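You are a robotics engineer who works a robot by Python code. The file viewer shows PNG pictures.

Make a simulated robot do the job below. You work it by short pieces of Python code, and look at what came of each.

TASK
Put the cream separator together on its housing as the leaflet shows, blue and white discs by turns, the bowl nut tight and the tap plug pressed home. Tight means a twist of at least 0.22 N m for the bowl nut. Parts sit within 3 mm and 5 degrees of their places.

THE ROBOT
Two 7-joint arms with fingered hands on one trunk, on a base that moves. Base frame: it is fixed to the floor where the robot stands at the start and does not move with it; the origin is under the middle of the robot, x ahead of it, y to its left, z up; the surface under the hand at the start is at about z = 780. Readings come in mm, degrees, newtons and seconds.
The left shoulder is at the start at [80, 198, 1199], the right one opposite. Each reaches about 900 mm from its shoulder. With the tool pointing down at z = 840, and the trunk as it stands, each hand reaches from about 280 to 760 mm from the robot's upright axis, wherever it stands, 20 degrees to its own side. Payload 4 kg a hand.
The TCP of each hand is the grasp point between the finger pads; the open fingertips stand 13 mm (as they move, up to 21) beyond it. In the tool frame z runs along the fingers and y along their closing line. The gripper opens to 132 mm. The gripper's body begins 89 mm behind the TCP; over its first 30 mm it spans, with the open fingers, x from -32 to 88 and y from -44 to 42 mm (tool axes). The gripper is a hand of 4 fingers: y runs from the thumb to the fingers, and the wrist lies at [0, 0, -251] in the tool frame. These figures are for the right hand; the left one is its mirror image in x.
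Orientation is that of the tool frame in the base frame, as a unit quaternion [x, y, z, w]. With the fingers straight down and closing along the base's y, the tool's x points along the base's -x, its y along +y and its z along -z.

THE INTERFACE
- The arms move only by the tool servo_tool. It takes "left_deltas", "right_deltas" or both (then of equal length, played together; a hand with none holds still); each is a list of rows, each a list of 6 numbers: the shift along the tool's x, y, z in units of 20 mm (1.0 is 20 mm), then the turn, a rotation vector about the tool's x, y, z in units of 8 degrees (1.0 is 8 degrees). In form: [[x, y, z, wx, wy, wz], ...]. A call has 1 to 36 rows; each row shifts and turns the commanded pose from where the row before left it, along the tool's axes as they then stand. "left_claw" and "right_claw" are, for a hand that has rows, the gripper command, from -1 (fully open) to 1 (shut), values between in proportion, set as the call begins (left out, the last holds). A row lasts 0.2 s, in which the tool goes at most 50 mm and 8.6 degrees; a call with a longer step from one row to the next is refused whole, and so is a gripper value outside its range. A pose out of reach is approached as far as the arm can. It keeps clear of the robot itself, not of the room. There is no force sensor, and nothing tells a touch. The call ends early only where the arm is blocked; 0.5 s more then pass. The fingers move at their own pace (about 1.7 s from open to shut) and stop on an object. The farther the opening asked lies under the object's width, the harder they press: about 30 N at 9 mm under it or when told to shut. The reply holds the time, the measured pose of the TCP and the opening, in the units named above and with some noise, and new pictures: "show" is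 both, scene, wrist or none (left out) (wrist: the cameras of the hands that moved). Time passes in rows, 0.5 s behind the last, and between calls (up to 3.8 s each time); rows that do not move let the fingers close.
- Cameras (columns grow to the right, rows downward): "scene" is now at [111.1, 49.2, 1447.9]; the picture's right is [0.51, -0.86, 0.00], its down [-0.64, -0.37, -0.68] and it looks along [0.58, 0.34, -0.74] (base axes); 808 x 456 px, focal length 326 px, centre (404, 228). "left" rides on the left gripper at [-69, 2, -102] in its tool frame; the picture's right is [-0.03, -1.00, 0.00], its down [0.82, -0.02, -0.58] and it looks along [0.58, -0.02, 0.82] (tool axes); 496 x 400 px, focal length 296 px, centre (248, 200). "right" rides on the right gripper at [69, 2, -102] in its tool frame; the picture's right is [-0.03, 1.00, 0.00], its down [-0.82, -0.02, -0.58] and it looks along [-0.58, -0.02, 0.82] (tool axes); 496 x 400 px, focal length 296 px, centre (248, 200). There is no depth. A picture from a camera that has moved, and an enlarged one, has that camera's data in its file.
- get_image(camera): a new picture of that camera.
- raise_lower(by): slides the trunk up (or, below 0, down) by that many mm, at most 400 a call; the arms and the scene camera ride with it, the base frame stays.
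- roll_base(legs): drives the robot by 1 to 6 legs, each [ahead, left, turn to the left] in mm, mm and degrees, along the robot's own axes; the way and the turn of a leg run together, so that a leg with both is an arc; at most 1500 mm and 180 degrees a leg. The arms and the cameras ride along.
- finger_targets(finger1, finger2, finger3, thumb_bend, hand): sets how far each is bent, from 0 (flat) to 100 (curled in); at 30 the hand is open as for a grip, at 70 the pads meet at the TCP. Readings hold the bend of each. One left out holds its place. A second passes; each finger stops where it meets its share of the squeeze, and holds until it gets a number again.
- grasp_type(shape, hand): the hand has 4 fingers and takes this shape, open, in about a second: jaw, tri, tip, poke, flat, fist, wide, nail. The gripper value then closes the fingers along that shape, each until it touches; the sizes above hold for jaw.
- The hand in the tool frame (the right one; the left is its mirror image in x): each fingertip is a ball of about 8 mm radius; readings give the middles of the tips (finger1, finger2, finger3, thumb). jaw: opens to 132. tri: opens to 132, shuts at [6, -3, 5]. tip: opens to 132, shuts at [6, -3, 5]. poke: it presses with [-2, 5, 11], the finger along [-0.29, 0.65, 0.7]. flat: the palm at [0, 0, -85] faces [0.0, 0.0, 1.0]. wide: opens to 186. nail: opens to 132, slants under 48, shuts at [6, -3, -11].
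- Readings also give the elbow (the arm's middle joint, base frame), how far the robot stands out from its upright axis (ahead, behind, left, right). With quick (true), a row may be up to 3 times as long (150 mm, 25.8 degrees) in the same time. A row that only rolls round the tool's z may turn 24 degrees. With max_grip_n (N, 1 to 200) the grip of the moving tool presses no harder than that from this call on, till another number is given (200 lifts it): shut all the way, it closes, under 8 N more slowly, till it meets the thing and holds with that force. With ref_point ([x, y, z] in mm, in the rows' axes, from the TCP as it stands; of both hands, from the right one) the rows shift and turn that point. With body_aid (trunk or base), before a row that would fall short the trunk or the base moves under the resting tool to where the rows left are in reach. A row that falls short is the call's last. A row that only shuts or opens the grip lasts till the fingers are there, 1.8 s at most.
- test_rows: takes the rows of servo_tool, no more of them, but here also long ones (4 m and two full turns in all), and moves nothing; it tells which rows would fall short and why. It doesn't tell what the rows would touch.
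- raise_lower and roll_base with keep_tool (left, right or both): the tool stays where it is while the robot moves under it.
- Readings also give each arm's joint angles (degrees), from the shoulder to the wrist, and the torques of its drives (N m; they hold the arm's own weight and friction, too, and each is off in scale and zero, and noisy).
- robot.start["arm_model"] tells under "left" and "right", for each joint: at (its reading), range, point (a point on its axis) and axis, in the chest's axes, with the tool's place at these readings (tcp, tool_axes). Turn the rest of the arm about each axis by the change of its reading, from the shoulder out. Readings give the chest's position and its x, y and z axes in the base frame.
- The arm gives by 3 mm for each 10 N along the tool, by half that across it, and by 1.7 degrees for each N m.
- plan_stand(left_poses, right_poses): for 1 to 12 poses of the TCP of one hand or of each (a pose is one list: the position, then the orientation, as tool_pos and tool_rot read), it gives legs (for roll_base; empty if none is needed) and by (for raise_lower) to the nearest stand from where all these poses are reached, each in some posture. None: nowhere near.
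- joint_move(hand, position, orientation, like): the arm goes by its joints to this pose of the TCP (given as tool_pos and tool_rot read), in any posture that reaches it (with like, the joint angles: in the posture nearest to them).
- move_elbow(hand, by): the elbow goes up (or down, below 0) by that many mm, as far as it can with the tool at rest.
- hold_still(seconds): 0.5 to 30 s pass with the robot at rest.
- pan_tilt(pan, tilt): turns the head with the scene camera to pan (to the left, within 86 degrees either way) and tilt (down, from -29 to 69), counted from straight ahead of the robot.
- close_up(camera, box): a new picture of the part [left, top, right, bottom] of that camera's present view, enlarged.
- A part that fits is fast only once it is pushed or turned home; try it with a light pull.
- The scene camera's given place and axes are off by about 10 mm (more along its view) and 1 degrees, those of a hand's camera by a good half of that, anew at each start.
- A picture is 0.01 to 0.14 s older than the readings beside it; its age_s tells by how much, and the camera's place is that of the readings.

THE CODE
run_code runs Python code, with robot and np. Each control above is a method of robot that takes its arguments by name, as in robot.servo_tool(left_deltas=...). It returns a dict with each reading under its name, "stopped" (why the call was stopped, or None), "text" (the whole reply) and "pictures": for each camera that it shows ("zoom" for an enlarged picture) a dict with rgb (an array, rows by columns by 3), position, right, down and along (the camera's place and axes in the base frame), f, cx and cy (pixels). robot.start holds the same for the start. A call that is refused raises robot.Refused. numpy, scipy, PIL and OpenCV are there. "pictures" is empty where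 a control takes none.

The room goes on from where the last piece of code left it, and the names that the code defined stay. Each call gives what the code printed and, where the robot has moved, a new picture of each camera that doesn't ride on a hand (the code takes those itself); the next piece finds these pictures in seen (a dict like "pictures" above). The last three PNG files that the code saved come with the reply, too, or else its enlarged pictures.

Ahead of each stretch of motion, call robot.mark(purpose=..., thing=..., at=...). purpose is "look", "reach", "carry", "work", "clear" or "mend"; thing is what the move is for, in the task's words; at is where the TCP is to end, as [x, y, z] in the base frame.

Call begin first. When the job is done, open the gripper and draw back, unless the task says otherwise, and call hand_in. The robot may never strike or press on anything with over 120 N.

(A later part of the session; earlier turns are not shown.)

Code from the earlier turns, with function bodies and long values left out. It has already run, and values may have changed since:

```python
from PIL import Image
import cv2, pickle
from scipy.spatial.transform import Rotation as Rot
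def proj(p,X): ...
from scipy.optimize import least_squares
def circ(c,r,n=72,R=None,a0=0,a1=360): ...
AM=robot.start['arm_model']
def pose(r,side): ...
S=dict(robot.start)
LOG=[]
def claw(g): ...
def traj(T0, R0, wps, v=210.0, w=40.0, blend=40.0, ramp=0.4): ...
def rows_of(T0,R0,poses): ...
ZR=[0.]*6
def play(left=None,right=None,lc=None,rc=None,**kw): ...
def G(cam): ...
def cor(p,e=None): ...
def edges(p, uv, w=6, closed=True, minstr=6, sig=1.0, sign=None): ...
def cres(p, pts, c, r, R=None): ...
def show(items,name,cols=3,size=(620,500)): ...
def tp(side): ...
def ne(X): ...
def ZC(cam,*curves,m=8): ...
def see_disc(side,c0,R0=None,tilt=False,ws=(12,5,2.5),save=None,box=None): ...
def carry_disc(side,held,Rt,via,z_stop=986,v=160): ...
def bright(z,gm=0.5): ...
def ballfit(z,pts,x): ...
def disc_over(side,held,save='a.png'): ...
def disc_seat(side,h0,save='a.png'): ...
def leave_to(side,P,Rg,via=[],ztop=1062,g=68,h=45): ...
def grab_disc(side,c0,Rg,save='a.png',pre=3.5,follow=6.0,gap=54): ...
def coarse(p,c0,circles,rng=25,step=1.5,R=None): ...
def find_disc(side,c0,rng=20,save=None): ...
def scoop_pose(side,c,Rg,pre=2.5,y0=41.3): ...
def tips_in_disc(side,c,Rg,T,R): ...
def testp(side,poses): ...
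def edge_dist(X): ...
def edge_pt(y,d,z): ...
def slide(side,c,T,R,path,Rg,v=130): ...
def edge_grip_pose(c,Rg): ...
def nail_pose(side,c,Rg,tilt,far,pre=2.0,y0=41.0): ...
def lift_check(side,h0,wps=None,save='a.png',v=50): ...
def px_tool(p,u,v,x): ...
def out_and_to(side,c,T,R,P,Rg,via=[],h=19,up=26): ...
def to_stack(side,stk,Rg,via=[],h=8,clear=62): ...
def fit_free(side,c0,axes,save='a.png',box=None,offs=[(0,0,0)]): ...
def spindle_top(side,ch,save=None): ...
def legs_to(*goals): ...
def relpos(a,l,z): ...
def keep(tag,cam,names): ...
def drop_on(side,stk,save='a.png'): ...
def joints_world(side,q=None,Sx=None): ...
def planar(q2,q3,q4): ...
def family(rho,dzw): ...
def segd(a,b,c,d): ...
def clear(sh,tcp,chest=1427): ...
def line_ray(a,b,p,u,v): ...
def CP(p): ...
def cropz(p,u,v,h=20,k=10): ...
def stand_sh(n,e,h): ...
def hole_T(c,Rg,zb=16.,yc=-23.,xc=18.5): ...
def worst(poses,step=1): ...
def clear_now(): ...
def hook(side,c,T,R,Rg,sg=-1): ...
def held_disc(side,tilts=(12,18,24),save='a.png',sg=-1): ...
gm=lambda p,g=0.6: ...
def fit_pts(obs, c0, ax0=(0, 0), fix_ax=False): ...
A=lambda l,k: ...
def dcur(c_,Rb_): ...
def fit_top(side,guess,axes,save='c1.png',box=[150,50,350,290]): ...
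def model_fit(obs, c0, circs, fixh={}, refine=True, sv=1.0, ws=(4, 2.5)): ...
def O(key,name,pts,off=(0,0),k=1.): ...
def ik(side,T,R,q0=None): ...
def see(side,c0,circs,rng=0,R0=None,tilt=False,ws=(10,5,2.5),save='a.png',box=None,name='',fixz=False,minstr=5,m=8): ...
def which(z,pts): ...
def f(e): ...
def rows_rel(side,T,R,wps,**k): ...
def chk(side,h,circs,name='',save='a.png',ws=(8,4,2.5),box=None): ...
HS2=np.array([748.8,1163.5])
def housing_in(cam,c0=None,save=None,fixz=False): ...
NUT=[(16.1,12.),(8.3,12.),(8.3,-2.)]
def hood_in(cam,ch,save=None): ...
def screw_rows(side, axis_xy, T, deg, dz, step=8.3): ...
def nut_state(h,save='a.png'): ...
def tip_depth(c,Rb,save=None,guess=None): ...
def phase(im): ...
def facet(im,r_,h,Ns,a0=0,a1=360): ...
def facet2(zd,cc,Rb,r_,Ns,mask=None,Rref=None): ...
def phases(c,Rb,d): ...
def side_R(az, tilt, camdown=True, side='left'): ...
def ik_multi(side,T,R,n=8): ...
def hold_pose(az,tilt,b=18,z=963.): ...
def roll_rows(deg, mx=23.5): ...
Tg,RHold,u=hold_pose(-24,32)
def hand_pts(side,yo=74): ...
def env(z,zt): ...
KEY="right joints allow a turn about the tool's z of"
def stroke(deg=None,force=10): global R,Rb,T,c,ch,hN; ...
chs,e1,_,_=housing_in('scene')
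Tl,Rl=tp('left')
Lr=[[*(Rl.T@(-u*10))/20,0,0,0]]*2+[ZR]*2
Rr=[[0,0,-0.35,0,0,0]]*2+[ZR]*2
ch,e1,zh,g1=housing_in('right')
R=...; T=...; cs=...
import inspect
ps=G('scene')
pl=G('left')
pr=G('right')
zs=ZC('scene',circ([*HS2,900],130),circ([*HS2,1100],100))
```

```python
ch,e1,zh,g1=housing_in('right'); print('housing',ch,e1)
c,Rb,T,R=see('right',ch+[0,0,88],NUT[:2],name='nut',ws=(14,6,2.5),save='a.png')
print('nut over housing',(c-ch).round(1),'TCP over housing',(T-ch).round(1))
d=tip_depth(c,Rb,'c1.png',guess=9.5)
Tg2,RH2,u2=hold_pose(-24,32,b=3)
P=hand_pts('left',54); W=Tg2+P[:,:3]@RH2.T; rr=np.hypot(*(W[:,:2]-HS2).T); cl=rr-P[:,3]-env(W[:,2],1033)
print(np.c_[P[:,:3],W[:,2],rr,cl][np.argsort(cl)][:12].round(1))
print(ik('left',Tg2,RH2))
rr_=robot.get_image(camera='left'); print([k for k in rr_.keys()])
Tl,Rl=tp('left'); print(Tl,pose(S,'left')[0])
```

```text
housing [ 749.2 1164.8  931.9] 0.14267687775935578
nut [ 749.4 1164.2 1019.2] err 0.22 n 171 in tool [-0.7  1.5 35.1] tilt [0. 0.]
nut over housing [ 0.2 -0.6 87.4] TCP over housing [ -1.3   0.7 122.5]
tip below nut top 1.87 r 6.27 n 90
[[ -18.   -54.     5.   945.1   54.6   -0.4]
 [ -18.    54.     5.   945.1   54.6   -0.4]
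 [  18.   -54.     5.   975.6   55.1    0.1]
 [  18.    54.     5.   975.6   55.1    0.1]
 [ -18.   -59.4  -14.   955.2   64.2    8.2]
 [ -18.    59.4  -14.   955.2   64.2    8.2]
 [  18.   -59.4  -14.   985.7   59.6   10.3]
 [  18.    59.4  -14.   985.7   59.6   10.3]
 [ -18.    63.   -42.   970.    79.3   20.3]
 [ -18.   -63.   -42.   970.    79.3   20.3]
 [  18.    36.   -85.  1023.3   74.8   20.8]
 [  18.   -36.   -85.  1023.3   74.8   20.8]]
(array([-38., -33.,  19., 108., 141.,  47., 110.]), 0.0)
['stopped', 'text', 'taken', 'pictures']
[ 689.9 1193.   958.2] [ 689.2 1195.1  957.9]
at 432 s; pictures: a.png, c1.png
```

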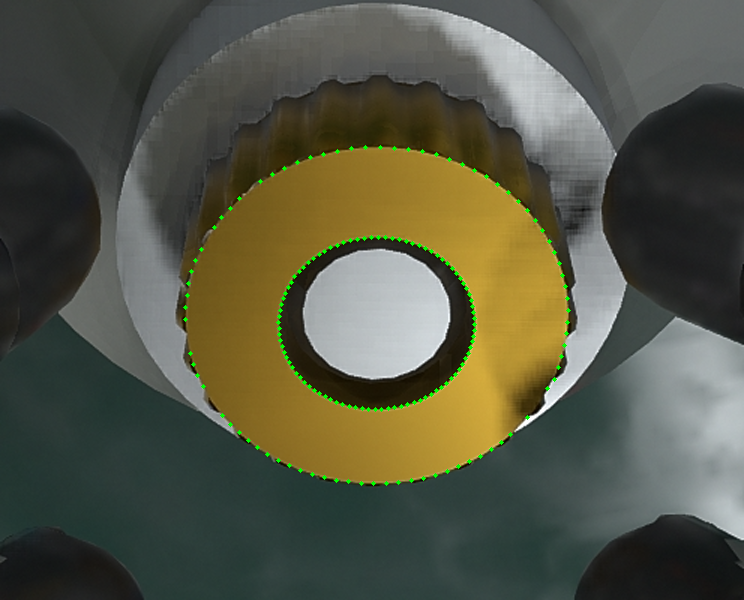

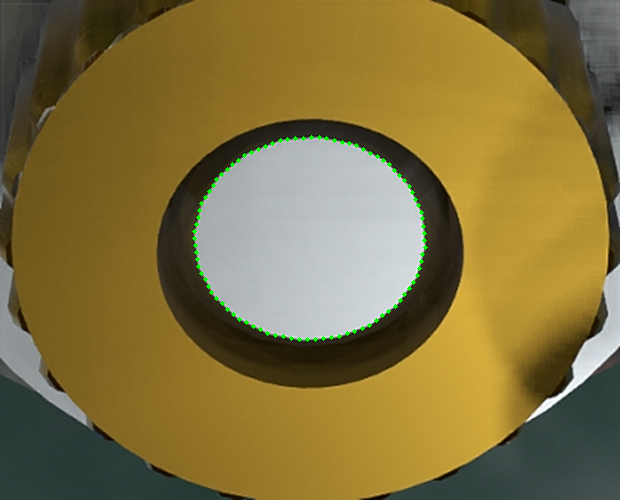

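```python
Tl,Rl=tp('left'); Ts,Rs=pose(S,'left')
Tg2,RH2,u2=hold_pose(-24,32,b=3,z=964.)
Tg2[:2]+= (ch[:2]-HS2)*0.5
rowsL=rows_of(Ts,Rs,[(Ts-u2*k,Rs) for k in (3,6,8,8,8,8,8)])
P0=Ts-u2*8; P1=Ts+(Tg2-Tl)
rowsL+=rows_of(P0,Rs,traj(P0,Rs,[(P1,RH2@Rl.T@Rs,55)]))
# right: wind back, then come down
Tr,Rr=tp('right'); back=min(330,-S[KEY][1]-8)
rowsR=roll_rows(-back)
dz=(T-ch)[2]-101.0
n=len(rowsR); w=np.r_[np.zeros(n-8),np.sin(np.linspace(0.3,np.pi-0.3,8))]; w/=w.sum()
print(len(rowsL),len(rowsR),dz,back)
rowsR=rowsR+[[0,0,float(dz*k/20),0,0,0] for k in (0.2,0.35,0.3,0.15)]
robot.mark(purpose='mend',thing='hood (hold it again so that the spindle stands)',at=[float(x) for x in Tg2])
r=play(left=rowsL,right=rowsR,lc=claw(118),rc=claw(35))
print(S['t'],S['left_tool_pos'],S['left_fingertips'],S['right_tool_pos'],S['chest position'])
ch,e1,zh,g1=housing_in('right'); print('housing',ch,e1)
c,Rb,T,R=see('right',ch+[0,0,87.4],NUT[:2],name='nut',ws=(14,6,2.5),save='a.png')
print('TCP over housing',(T-ch).round(1)); Tl,Rl=tp('left'); print('left',Tl, 'rel',Rl.T@(np.r_[ch[:2],Tl[2]]-Tl))
show([(G('left'),[],[]),(G('right'),[],[])],'b.png',cols=2,size=(744,600))
```

```text
16 16 21.489147077401867 330
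436.3 [745.3, 1166.6, 963.3] [[-17.8, 67.0, 4.5], [18.6, 66.9, 5.3], [17.4, -66.9, 5.9], [-17.9, -67.3, 5.5]] [748.9, 1163.2, 1033.7] [303.8, 1214.1, 1421.5]
housing [ 749.1 1164.5  930.6] 0.16058127754847779
nut [ 749.2 1163.9 1018.1] err 0.16 n 156 in tool [ 0.3  0.9 13.6] tilt [0. 0.]
TCP over housing [ -0.7  -0.1 101. ]
left [ 747.5 1166.3  963.1] rel [1.1 1.  1.8]
at 436 s; pictures: scene, a.png, b.png
```

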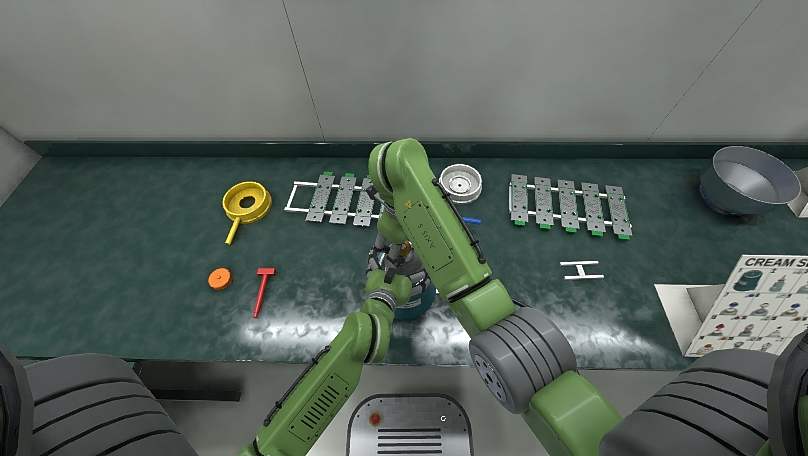

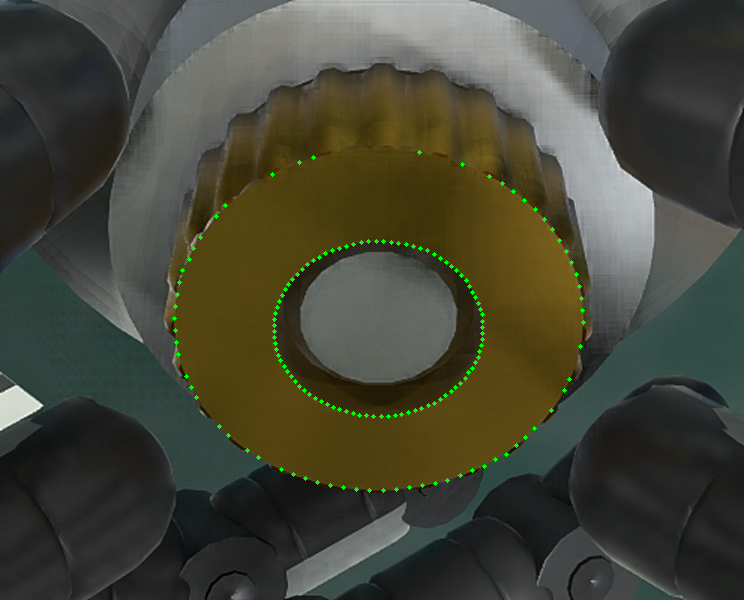

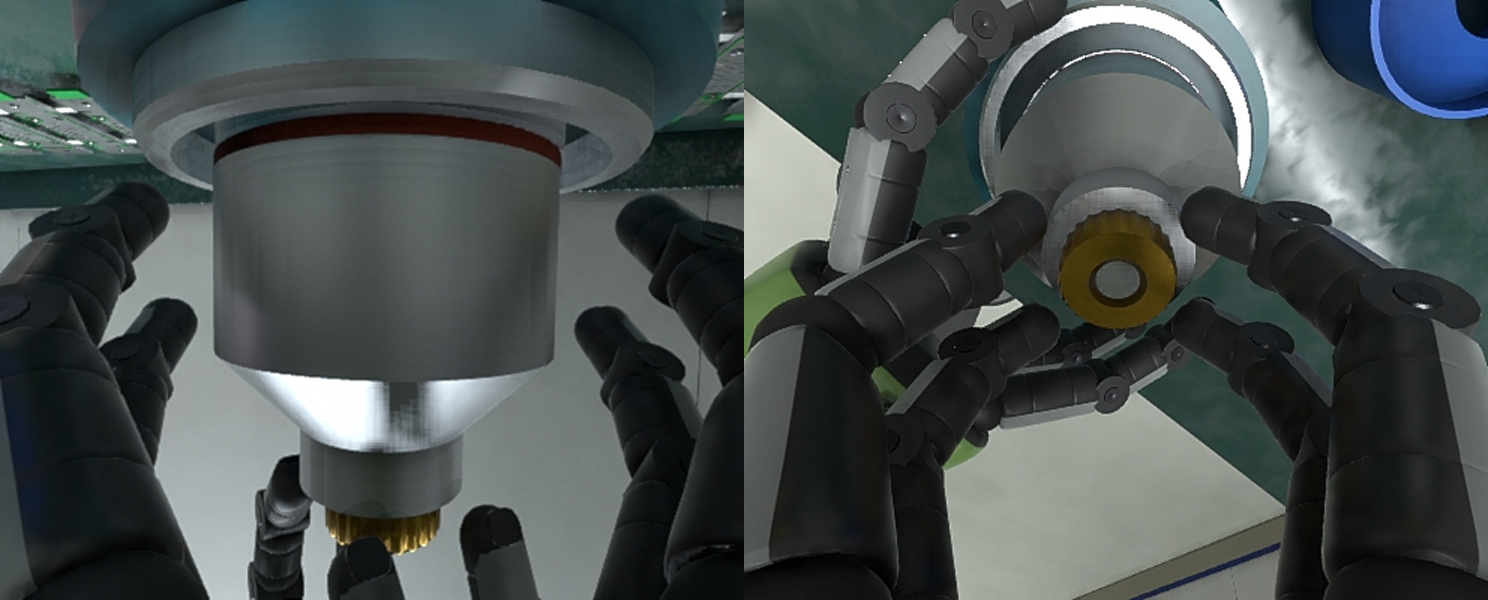

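```python
robot.mark(purpose='work',thing='hood (hold it while the bowl nut is turned)',at=[746.,1166.,961.])
Ts,Rs=pose(S,'left')
rowsL=rows_of(Ts,Rs,[(Ts+[0,0,-k],Rs) for k in (1.2,1.8,1.8,1.8,1.8,2.5,3.2)])
r=play(left=rowsL,lc=claw(83),max_grip_n=20)
print(S['t'],S['left_tool_pos'],S['left_finger_gap'],S['left_fingertips'],S['left_joint torques'],S['right_tool_pos'],S['chest position'])
ch,e1,zh,g1=housing_in('right'); print('housing',ch,e1)
c,Rb,T,R=see('right',ch+[0,0,87.4],NUT[:2],name='nut',ws=(14,6,2.5),save=None)
print('TCP over housing',(T-ch).round(1))
show([(G('left'),[],[]),(G('right'),[],[])],'b.png',cols=2,size=(744,600))
```

```text
438.2 [743.8, 1165.5, 961.4] 84.5 [[-18.5, 49.3, 5.2], [18.2, 48.4, 4.5], [17.0, -50.1, 7.0], [-18.5, -52.3, 5.9]] [2.7, 0.47, 4.09, 5.42, -1.06, -0.41, -0.59] [748.4, 1163.6, 1034.6] [302.1, 1211.7, 1422.4]
housing [ 749.3 1164.   932.1] 0.2481511348365743
nut [ 749.4 1163.6 1018.6] err 0.13 n 161 in tool [ 1.2  0.4 13.6] tilt [0. 0.]
TCP over housing [ -1.   -0.8 100. ]
at 438 s; pictures: scene, b.png
```

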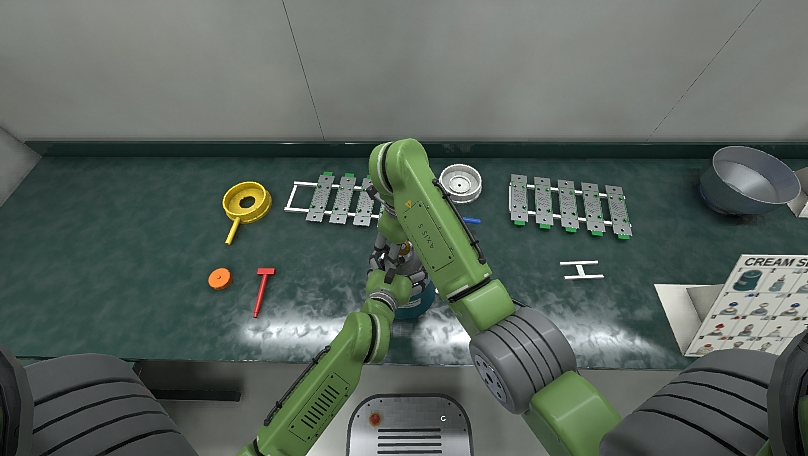

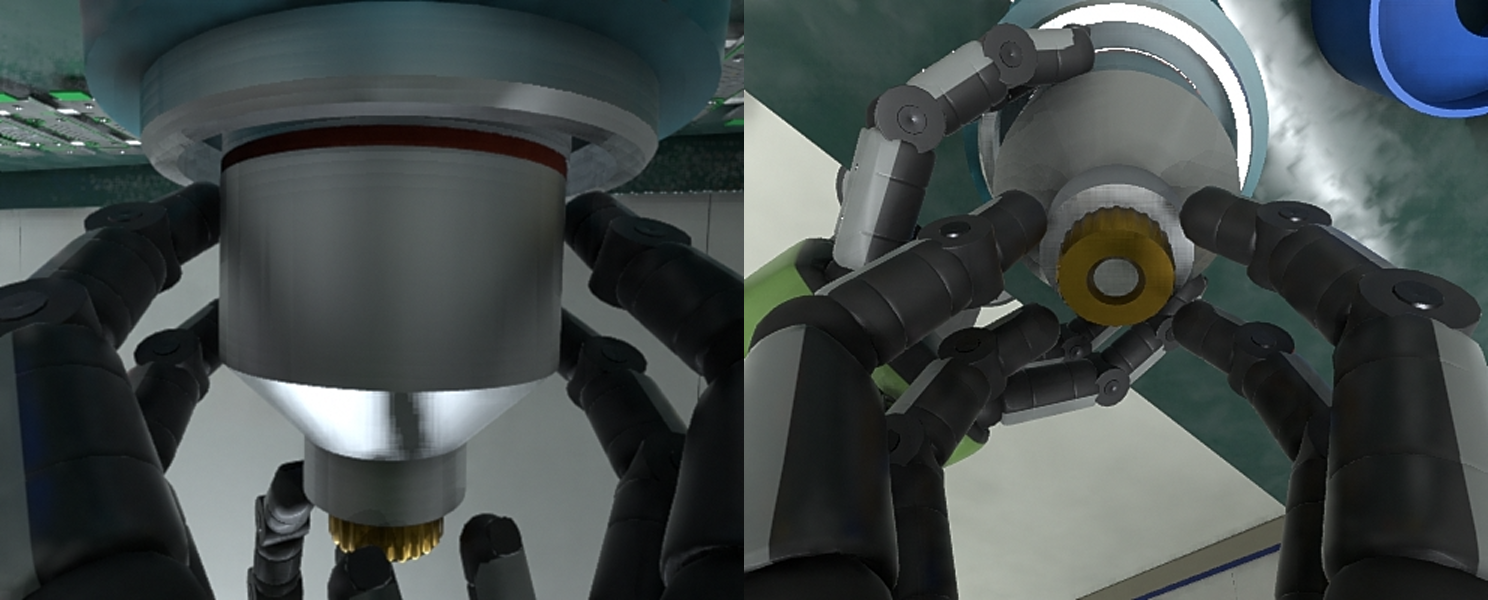

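```python
for L_ in LOG[-22:]:
    print(L_['t'],'R',L_['right_tool_pos'],'gap',L_['right_finger_gap'],'q7',L_['right_joint angles'][6],'tq7',L_['right_joint torques'][6],[t_[1:] for t_ in L_['right_fingertips']],'| L',L_['left_finger_gap'])
d=tip_depth(c,Rb,'c1.png',guess=10.); phases(c,Rb,d); print(S[KEY])
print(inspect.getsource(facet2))
```

```text
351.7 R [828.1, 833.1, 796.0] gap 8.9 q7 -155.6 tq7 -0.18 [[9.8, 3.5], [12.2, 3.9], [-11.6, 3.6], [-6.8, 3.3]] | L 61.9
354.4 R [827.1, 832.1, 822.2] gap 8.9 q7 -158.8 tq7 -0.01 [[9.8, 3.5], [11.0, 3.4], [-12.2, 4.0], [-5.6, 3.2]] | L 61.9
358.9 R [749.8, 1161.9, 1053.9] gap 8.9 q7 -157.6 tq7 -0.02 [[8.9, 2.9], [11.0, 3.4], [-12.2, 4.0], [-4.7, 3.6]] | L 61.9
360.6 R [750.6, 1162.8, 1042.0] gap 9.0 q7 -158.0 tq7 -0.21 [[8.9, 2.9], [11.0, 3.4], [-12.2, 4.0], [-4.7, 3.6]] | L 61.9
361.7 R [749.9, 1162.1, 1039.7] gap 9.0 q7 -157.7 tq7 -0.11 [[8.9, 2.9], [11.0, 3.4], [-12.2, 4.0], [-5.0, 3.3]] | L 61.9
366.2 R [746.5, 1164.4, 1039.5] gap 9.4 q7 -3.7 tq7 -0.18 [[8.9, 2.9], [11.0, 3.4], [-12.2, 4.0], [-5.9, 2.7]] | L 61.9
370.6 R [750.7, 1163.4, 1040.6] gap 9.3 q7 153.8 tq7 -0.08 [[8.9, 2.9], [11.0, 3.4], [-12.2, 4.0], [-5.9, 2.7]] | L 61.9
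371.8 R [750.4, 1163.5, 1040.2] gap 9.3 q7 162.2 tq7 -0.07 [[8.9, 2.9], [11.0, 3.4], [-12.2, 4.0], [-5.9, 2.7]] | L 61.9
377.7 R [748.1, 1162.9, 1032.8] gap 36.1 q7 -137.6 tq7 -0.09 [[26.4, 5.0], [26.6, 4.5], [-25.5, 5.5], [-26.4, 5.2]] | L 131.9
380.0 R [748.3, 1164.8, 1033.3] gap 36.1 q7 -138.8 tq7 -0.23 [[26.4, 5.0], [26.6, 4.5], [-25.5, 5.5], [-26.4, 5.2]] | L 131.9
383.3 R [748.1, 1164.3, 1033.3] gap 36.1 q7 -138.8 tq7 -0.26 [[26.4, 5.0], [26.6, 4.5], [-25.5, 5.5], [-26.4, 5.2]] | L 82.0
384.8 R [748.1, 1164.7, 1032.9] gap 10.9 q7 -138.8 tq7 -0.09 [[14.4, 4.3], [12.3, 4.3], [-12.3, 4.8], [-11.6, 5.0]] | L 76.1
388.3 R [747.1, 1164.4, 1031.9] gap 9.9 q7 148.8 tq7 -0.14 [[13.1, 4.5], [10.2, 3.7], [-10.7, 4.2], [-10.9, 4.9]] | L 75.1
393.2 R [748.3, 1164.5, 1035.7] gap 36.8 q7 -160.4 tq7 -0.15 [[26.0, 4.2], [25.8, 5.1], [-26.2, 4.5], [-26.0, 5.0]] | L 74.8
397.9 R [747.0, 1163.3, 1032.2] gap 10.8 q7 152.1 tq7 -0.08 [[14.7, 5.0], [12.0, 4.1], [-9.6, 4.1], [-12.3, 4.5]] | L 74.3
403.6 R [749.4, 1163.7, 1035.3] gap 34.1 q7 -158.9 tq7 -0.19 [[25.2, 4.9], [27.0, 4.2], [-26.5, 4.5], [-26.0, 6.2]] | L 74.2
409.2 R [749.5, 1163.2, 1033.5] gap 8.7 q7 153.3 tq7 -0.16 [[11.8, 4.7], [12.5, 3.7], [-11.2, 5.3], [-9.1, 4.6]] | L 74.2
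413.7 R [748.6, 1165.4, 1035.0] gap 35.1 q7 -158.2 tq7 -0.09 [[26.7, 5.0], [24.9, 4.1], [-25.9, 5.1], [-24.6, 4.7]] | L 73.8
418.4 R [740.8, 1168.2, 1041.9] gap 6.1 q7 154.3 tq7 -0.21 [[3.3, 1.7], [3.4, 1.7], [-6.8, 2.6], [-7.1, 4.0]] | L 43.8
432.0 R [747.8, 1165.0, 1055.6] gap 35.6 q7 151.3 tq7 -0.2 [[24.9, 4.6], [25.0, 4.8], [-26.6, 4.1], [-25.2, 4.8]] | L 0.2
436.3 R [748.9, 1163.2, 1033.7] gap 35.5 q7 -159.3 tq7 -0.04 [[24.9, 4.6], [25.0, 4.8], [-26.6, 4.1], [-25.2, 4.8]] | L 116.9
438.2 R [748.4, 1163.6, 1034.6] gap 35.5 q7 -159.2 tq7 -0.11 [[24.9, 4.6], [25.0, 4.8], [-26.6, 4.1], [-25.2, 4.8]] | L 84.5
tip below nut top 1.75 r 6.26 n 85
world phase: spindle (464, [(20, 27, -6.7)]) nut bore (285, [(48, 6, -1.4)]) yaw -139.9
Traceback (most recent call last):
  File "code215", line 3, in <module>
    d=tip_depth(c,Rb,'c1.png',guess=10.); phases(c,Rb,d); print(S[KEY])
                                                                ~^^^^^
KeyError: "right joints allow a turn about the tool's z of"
at 438 s; pictures: c1.png
```

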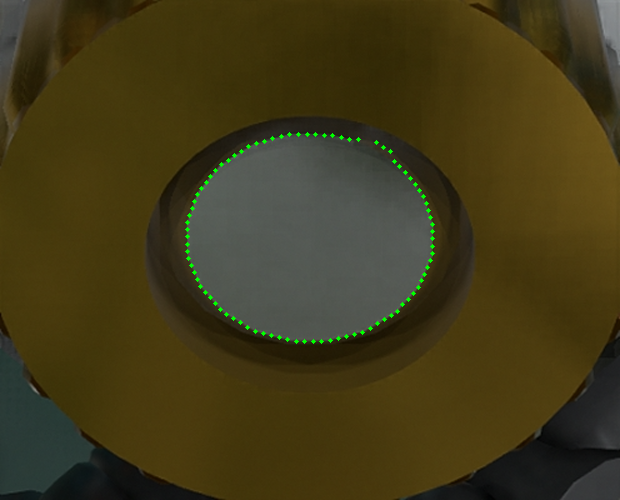

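```python
fw=min(330,LOG[-2][KEY][0]-10); print(fw)
robot.mark(purpose='work',thing='bowl nut (screw it down)',at=[748.5,1163.5,1033.])
r=play(right=[ZR]+roll_rows(fw),rc=claw(6),max_grip_n=12)
def rep():
    print('t',S['t'],'R',S['right_tool_pos'],'gap',S['right_finger_gap'],'q7',S['right_joint angles'][6],'tq',S['right_joint torques'],S['right_fingertips'])
    print('   L',S['left_tool_pos'],S['left_finger_gap'],S['left_fingertips'],S['left_joint torques'],S['chest position'])
rep()
ch,e1,zh,g1=housing_in('right'); print('housing',ch,e1)
c,Rb,T,R=see('right',T+R@(R.T@(c-T))*0+[0,0,0]-T+np.r_[ch[:2],c[2]],NUT[:2],name='nut',ws=(14,6,2.5),save='a.png')
print('nut over housing',(c-ch).round(1),'TCP over housing',(T-ch).round(1))
d=tip_depth(c,Rb,'c1.png',guess=11.); phases(c,Rb,d)
show([(G('left'),[],[]),(G('right'),[],[])],'b.png',cols=2,size=(744,600))
```

```text
330
t 442.7 R [747.9, 1164.0, 1035.0] gap 7.7 q7 153.0 tq [-1.76, 9.61, 13.21, 5.56, -0.34, 0.09, -0.08] [[18.0, 12.2, 6.2], [-17.0, 12.6, 5.8], [-17.9, -11.5, 5.0], [19.3, -11.9, 5.0]]
   L [745.9, 1167.1, 960.2] 86.3 [[-18.5, 52.0, 5.4], [17.6, 51.4, 5.3], [18.4, -51.3, 5.1], [-19.2, -50.5, 5.6]] [0.58, 3.42, 4.93, 6.03, -0.55, -0.61, -0.33] [302.3, 1212.4, 1427.2]
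housing [ 748.2 1164.1  930.5] 0.2051613898464749
nut [ 749.2 1165.  1019. ] err 0.27 n 164 in tool [ 0.7  1.6 13.5] tilt [0. 0.]
nut over housing [ 1.1  1.  88.6] TCP over housing [ -0.8   0.9 102. ]
tip below nut top 0.53 r 6.28 n 37
world phase: spindle (123, [(20, 23, 4.9)]) nut bore (104, [(48, 3, 0.5)]) yaw -109.6
at 444 s; pictures: scene, a.png, c1.png, b.png
```

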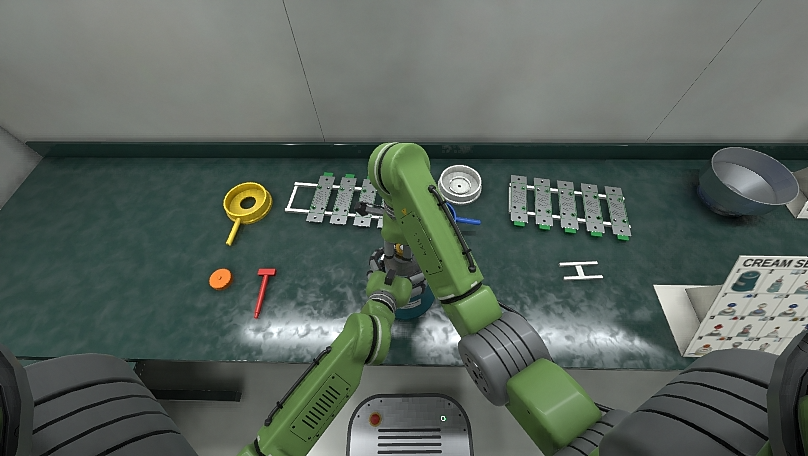

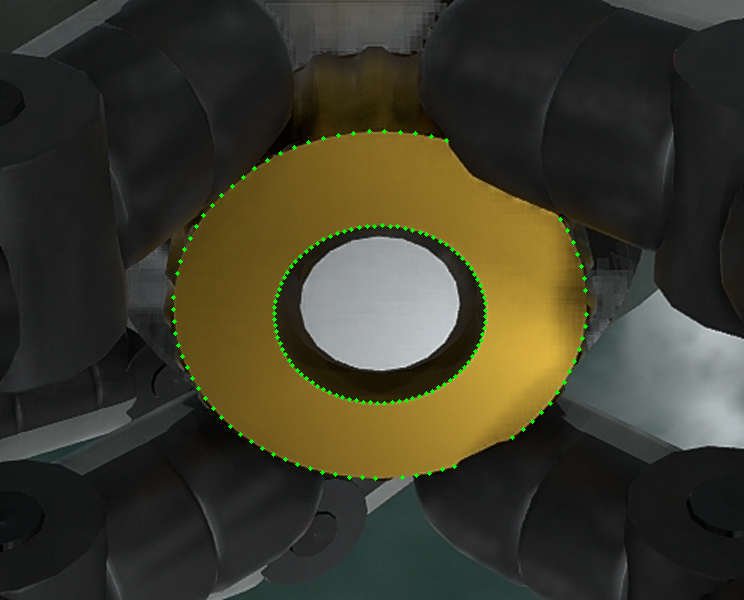

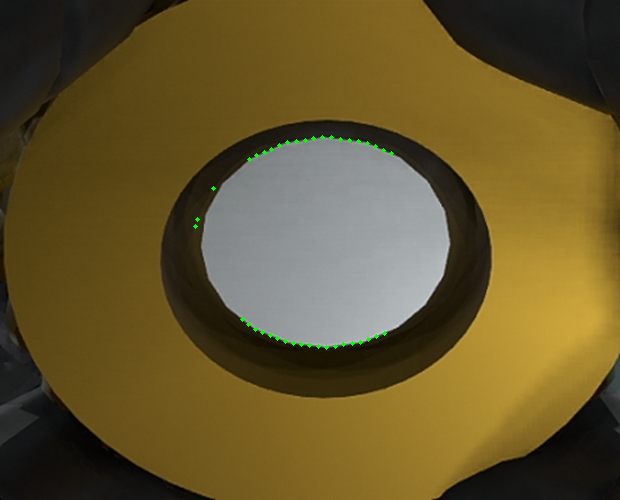

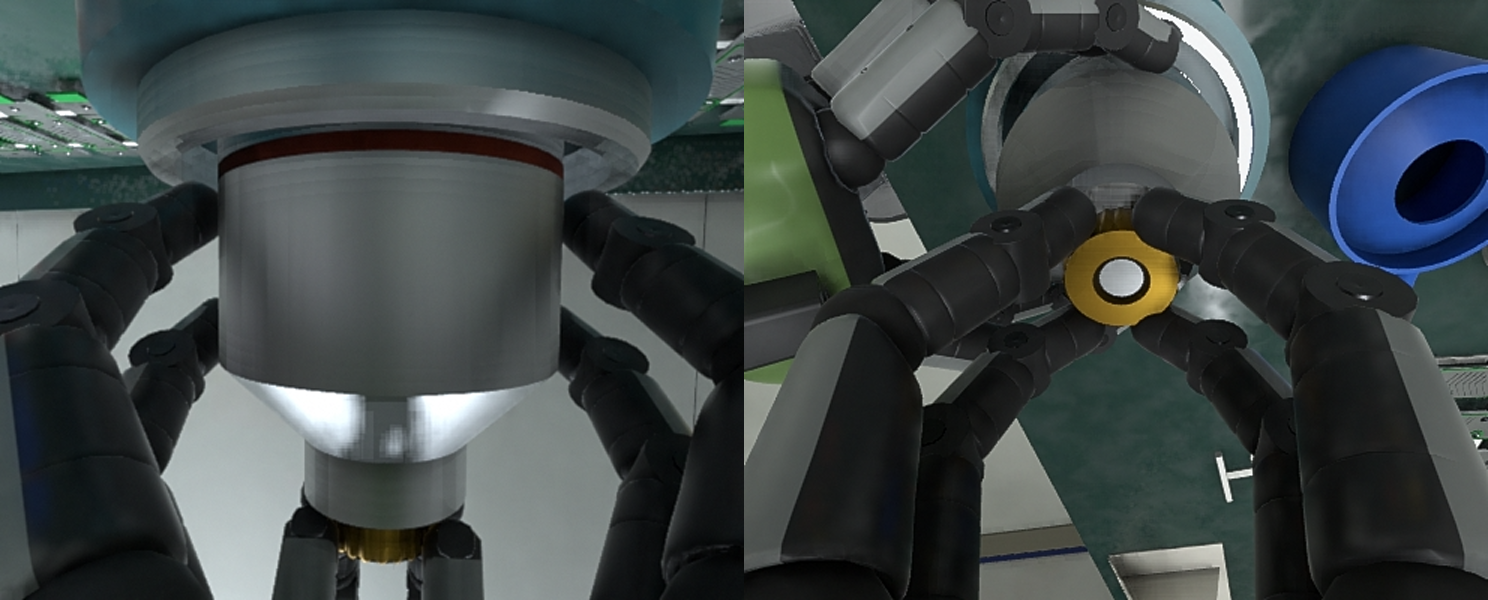

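```python
back=min(330,-S[KEY][1]-8)
r=play(right=[ZR]+roll_rows(-back),rc=claw(35))
rep()
ch,e1,zh,g1=housing_in('right'); print('housing',ch,e1)
c,Rb,T,R=see('right',np.r_[ch[:2],ch[2]+86.5],NUT[:2],name='nut',ws=(14,6,2.5),save='a.png')
print('nut over housing',(c-ch).round(1),'TCP over housing',(T-ch).round(1))
d=tip_depth(c,Rb,'c1.png',guess=11.5); phases(c,Rb,d)
zl_=ZC('left',circ(ch+[0,0,80],28),circ(ch+[0,0,105],28)); Image.fromarray(gm(zl_)['rgb']).save('b.png')
```

```text
t 447.9 R [748.8, 1163.1, 1034.5] gap 35.0 q7 -158.6 tq [-1.89, 13.19, 18.13, 7.07, -0.03, 0.23, -0.07] [[18.4, 25.8, 5.9], [-18.0, 25.8, 4.8], [-18.3, -26.2, 5.5], [17.6, -27.2, 5.1]]
   L [746.4, 1167.0, 960.0] 86.6 [[-18.5, 52.0, 5.4], [17.3, 51.0, 4.7], [18.4, -51.3, 5.1], [-19.2, -50.5, 5.6]] [0.79, 1.93, 4.45, 5.82, -0.54, -0.55, -0.42] [303.0, 1213.8, 1425.0]
housing [ 750.1 1165.8  934.1] 0.3610114193958093
nut [ 750.5 1164.8 1019.4] err 0.17 n 156 in tool [ 0.8  0.8 13.5] tilt [0. 0.]
nut over housing [ 0.4 -1.  85.3] TCP over housing [-0.8 -1.  98.7]
tip below nut top 1.77 r 6.27 n 85
world phase: spindle (466, [(20, 29, -4.6)]) nut bore (293, [(48, 5, 0.4)]) yaw -139.7
at 448 s; pictures: scene, a.png, c1.png, b.png
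```

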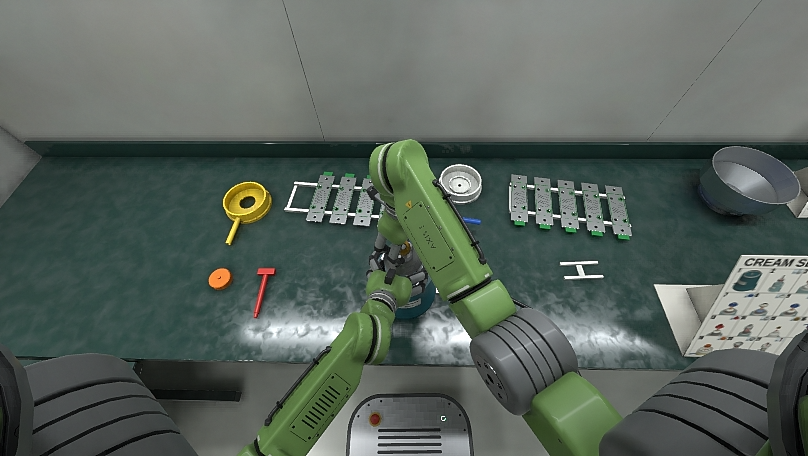

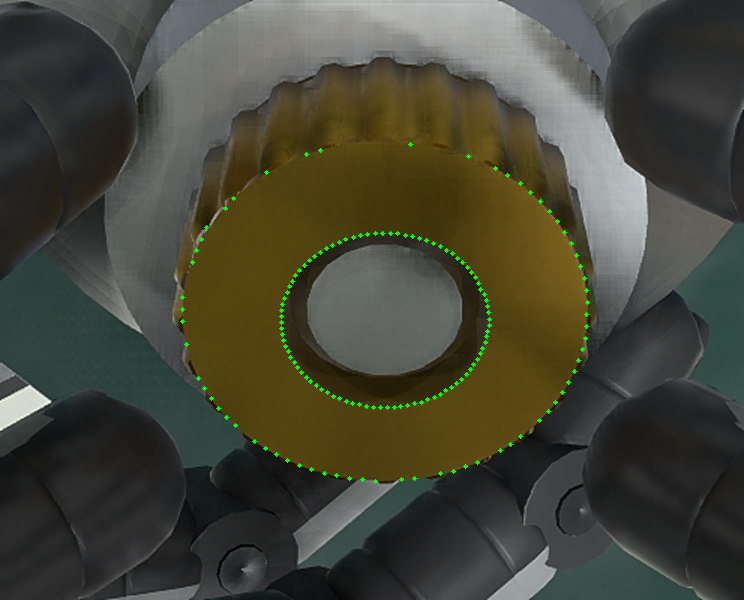

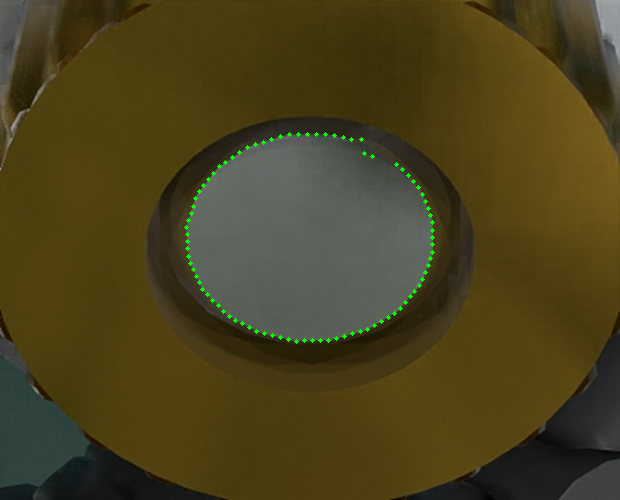

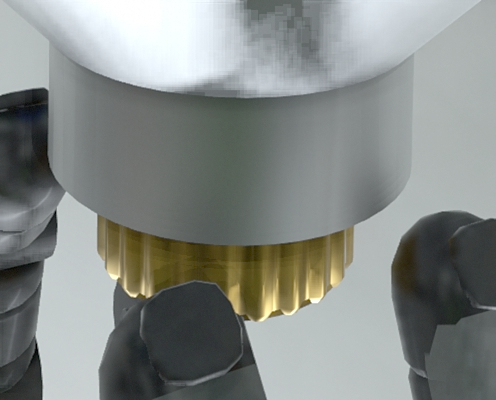

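```python
def envR(z,zt,yo=26):
    d=z-zt
    return np.interp(d,[-15,-14,-5,14,42,70,85,88,128,135],[0,33,41,53,66,60,58,98,98,60])
def envH(z): return np.interp(z,[900,920,921,932,933,978,1001,1017,1018,1032],[73,73,62,62,46,46,23.5,23.5,17,17])
for tilt,b_,z_ in ((32,3,960),(32,6,977),(24,5,975),(22,5,974.5)):
    Tg3,RH3,u3=hold_pose(-24,tilt,b=b_,z=z_)
    P=hand_pts('left',50); P=np.vstack([P,[(35,0,-85,0),(35,0,-100,0),(35,0,-138,0),(-88,0,-89,0)]]); W=Tg3+P[:,:3]@RH3.T; rr=np.hypot(*(W[:,:2]-HS2).T)
    clR=rr-P[:,3]-np.maximum(envR(W[:,2],1033),envR(W[:,2]+P[:,3],1033)); clH=rr-P[:,3]-envH(W[:,2]); m=P[:,2]<0
    print(tilt,'vs right',clR.min().round(1),P[np.argmin(clR)],'vs housing',clH[m].min().round(1),P[m][np.argmin(clH[m])],'balls h',np.unique((W[~m,2]-932).round(1)),ik('left',Tg3,RH3))
print(AM['left']['range'])
```

```text
32 vs right 11.3 [ 35.   0. -85.   0.] vs housing 5.3 [ 18.  -56.5 -14.   10. ] balls h [10.1 40.6] (array([-38., -30.,  14., 110., 140.,  47., 110.]), 0.0)
32 vs right 4.3 [ 35.   0. -85.   0.] vs housing 6.8 [-18.  -56.5 -14.   10. ] balls h [27.1 57.6] (array([-38., -32.,  16., 113., 141.,  50., 108.]), 0.0)
24 vs right 18.9 [ 35.   0. -85.   0.] vs housing 5.8 [-18.  -56.5 -14.   10. ] balls h [24.5 57.4] (array([-40., -31.,  10., 111., 130.,  38., 126.]), 0.0)
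22 vs right 22.9 [ 35.   0. -85.   0.] vs housing 5.7 [-18.   56.5 -14.   10. ] balls h [23.9 57.3] (array([-40., -31.,   8., 111., 125.,  35., 132.]), 0.0)
[[-107.0, 107.0], [-66.0, 124.0], [-26.0, 95.0], [2.0, 147.0], [-164.0, 164.0], [-164.0, 164.0], [-172.0, 172.0]]
at 448 s; pictures: none, as the robot has not moved
```

```python
Tg3,RH3,u3=hold_pose(-24,23,b=5,z=975.)
Tl,Rl=tp('left'); Ts,Rs=pose(S,'left'); print(Tl,Ts)
Tg3[:2]+=[0.4,0.8]
robot.mark(purpose='mend',thing='hood (press it down on the bowl so that the spindle stands)',at=[float(x) for x in Tg3])
rowsL=[ZR]+rows_rel('left',Tl,Rl,[(Tg3,RH3,30)])
r=play(left=rowsL,right=[[0,0,0.5/20,0,0,0]]*3,lc=claw(104))
Ts,Rs=pose(S,'left')
r=play(left=rows_of(Ts,Rs,[(Ts+[0,0,-k],Rs) for k in (0,0,0,1,2,3)]),lc=claw(68),max_grip_n=20)
rep(); Tl,Rl=tp('left'); print(Tl)
show([(G('left'),[],[]),(G('right'),[],[])],'b.png',cols=2,size=(744,600))
ch,e1,zh,g1=housing_in('right'); print('housing',ch,e1)
c,Rb,T,R=see('right',np.r_[ch[:2],ch[2]+87],NUT[:2],name='nut',ws=(14,6,2.5),save='a.png')
d=tip_depth(c,Rb,None,guess=10.); phases(c,Rb,d)
```

```text
[ 745.7 1166.3  960. ] [ 746.4 1167.   960. ]
t 452.5 R [743.7, 1163.7, 1034.5] gap 35.1 q7 -158.1 tq [-2.08, 13.09, 17.99, 7.39, -0.08, 0.24, -0.09] [[18.4, 25.8, 5.9], [-18.0, 25.8, 4.8], [-18.3, -26.2, 5.5], [17.6, -27.2, 5.1]]
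   L [741.0, 1166.5, 985.7] 67.9 [[-17.7, 45.4, 5.1], [18.4, 33.4, 4.6], [18.9, -33.8, 4.6], [-18.6, -48.2, 5.0]] [0.7, -7.45, -2.59, -3.71, 1.76, 1.98, -0.12] [298.3, 1214.9, 1424.2]
[ 742.2 1166.1  985.6]
housing [ 748.8 1164.5  931.5] 0.18380528149537728
nut [ 749.1 1164.2 1018.8] err 0.16 n 164 in tool [ 3.   3.9 13.1] tilt [0. 0.]
tip below nut top 1.76 r 6.26 n 90
world phase: spindle (498, [(20, 28, -5.5)]) nut bore (245, [(48, 4, -0.8)]) yaw -140.0
at 453 s; pictures: scene, b.png, a.png
```

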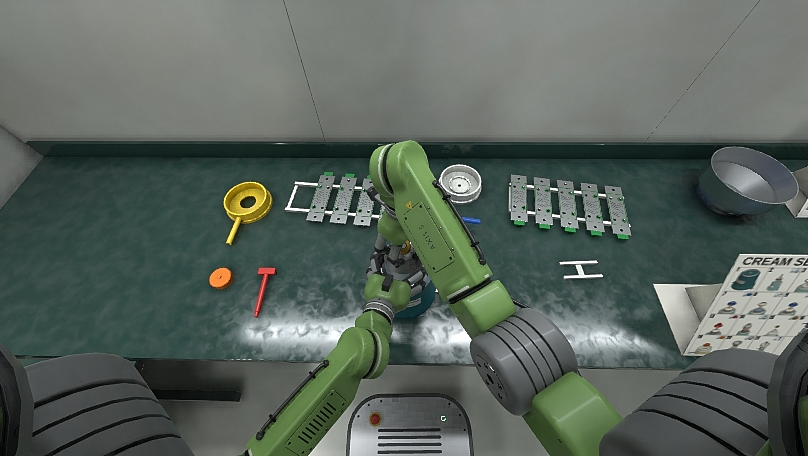

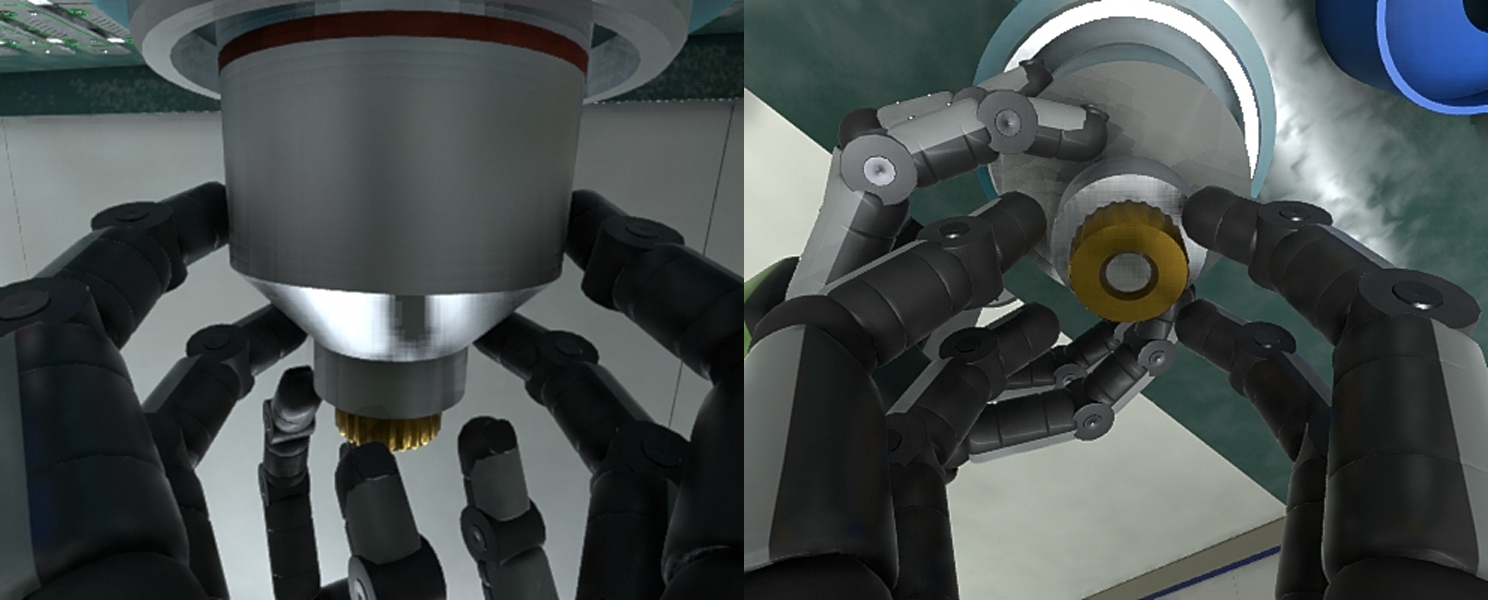

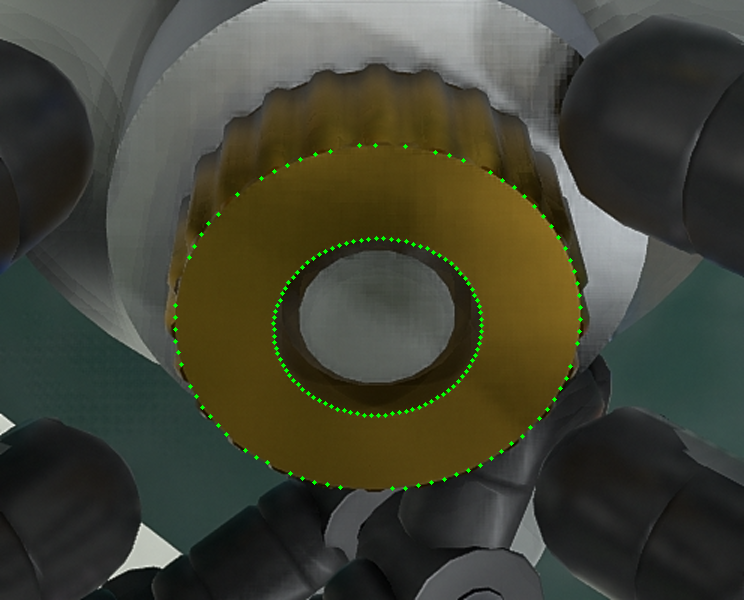

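```python
v=R.T@(c-T); dv=np.array([v[0],v[1],v[2]-12.4]); print(dv)
robot.mark(purpose='reach',thing='bowl nut',at=[748.8,1163.7,1033.5])
r=play(right=[[*(float(x) for x in dv*k/20),0,0,0] for k in (0.3,0.45,0.25)])
rep()
ch,e1,zh,g1=housing_in('right'); print('housing',ch,e1)
c,Rb,T,R=see('right',np.r_[ch[:2],ch[2]+87],NUT[:2],name='nut',ws=(14,6,2.5),save='a.png')
print('TCP over housing',(T-ch).round(1))
```

```text
[3.  3.9 0.7]
t 454.4 R [753.1, 1163.9, 1031.0] gap 34.9 q7 -158.3 tq [-1.92, 12.33, 18.46, 8.29, -0.03, 0.13, -0.1] [[18.4, 25.8, 5.9], [-18.0, 25.8, 4.8], [-18.3, -26.2, 5.5], [17.6, -27.2, 5.1]]
   L [740.5, 1165.9, 986.7] 67.9 [[-17.7, 45.4, 5.1], [18.2, 32.0, 3.8], [17.7, -33.7, 4.8], [-18.6, -48.2, 5.0]] [1.16, -8.84, -3.42, -4.19, 2.1, 2.4, 0.17] [298.4, 1215.2, 1424.3]
housing [ 749.1 1164.2  931.3] 0.1586112446947443
nut [ 749.3 1163.9 1018.6] err 0.19 n 157 in tool [-2.5 -2.  11.8] tilt [0. 0.]
TCP over housing [ 3.3 -0.2 99.1]
at 454 s; pictures: scene, a.png
```

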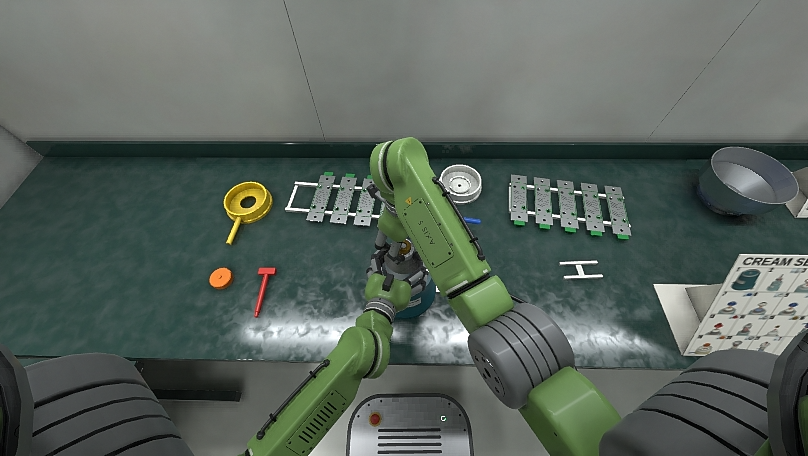

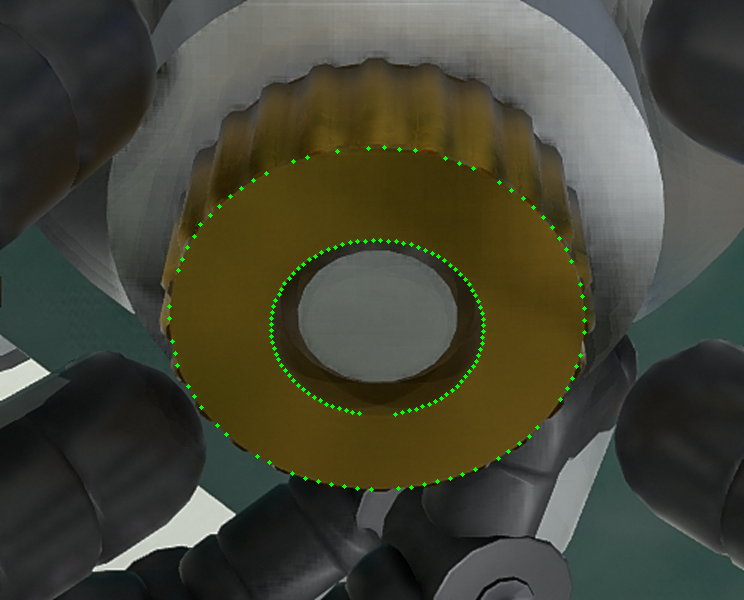

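```python
def tipd(c,Rb,save=None,gs=(9,10,11,12,13,14)):
    zd=ZC('right',circ(c+Rb[:,2]*12,11)); q=cor(zd); best=None
    for h in gs:
        pts=edges(q,proj(q,circ(c+Rb[:,2]*h,6.3,90,Rb)),9,closed=True,minstr=5)
        if len(pts)<8: continue
        pts=pts[cres(q,pts,c+Rb[:,2]*12,8.3,Rb)<-3]
        if len(pts)<8: continue
        s=least_squares(lambda x:np.r_[cres(q,pts,c+Rb@[x[1],x[2],x[0]],x[3],Rb),x[1]*30,x[2]*30,(x[3]-6.27)*10],[h,0,0,6.3],loss='cauchy',f_scale=1.)
        n=int((np.abs(s.fun[:-3])<2).sum())
        if best is None or n>best[0]: best=(n,s.x,pts)
    if save: show([(zd,[best[2]],[])],save,size=(620,500))
    print('tip below nut top %.2f'%(12-best[1][0]),'r %.2f n %d'%(best[1][3],best[0])); return 12-best[1][0]
def nutlook(hs=87):
    global ch,c,Rb,T,R,d
    ch,e1,zh,g1=housing_in('right')
    T,R=tp('right')
    c,Rb,T,R=see('right',np.r_[ch[:2],931.6+hs],NUT[:2],name='nut',ws=(14,6,2.5),save='a.png')
    print('housing',ch.round(1),'TCP over housing',(T-ch).round(1))
    d=tipd(c,Rb,'c1.png'); phases(c,Rb,d)
dv=np.array([-2.6,-2.4,-0.6])
fw=min(330,S[KEY][0]-10); print(fw)
robot.mark(purpose='work',thing='bowl nut (screw it down)',at=[748.8,1163.7,1032.])
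r=play(right=[[*(float(x) for x in dv*k/20),0,0,0] for k in (0.55,0.45)])
r=play(right=[ZR]+roll_rows(fw),rc=claw(6),max_grip_n=12)
rep(); nutlook(86)
show([(G('left'),[],[]),(G('right'),[],[])],'b.png',cols=2,size=(744,600))
```

```text
330
t 460.1 R [748.4, 1163.8, 1042.6] gap 6.3 q7 152.8 tq [-1.77, 5.87, 7.03, 3.34, -0.28, -0.55, -0.08] [[18.1, 5.9, 0.6], [-17.8, 2.6, 1.3], [-17.8, -8.3, 3.6], [18.7, -6.5, 2.7]]
   L [736.9, 1167.7, 983.4] 68.8 [[-17.4, 44.9, 4.4], [18.0, 35.7, 5.0], [18.2, -36.3, 4.4], [-18.6, -48.2, 5.0]] [1.36, -1.47, 0.22, -0.68, 0.79, 0.86, -0.52] [294.3, 1214.8, 1431.3]
nut [ 747.7 1159.2 1008.9] err 0.73 n 28 in tool [-4.7  1.2 32.3] tilt [0. 0.]
housing [ 749.7 1165.3  931.7] TCP over housing [ -1.9  -1.4 109.6]
tip below nut top -1.27 r 6.45 n 27
world phase: spindle (86, [(20, 18, 7.7)]) nut bore (68, [(48, 12, 1.8)]) yaw -109.9
at 461 s; pictures: scene, a.png, c1.png, b.png
```

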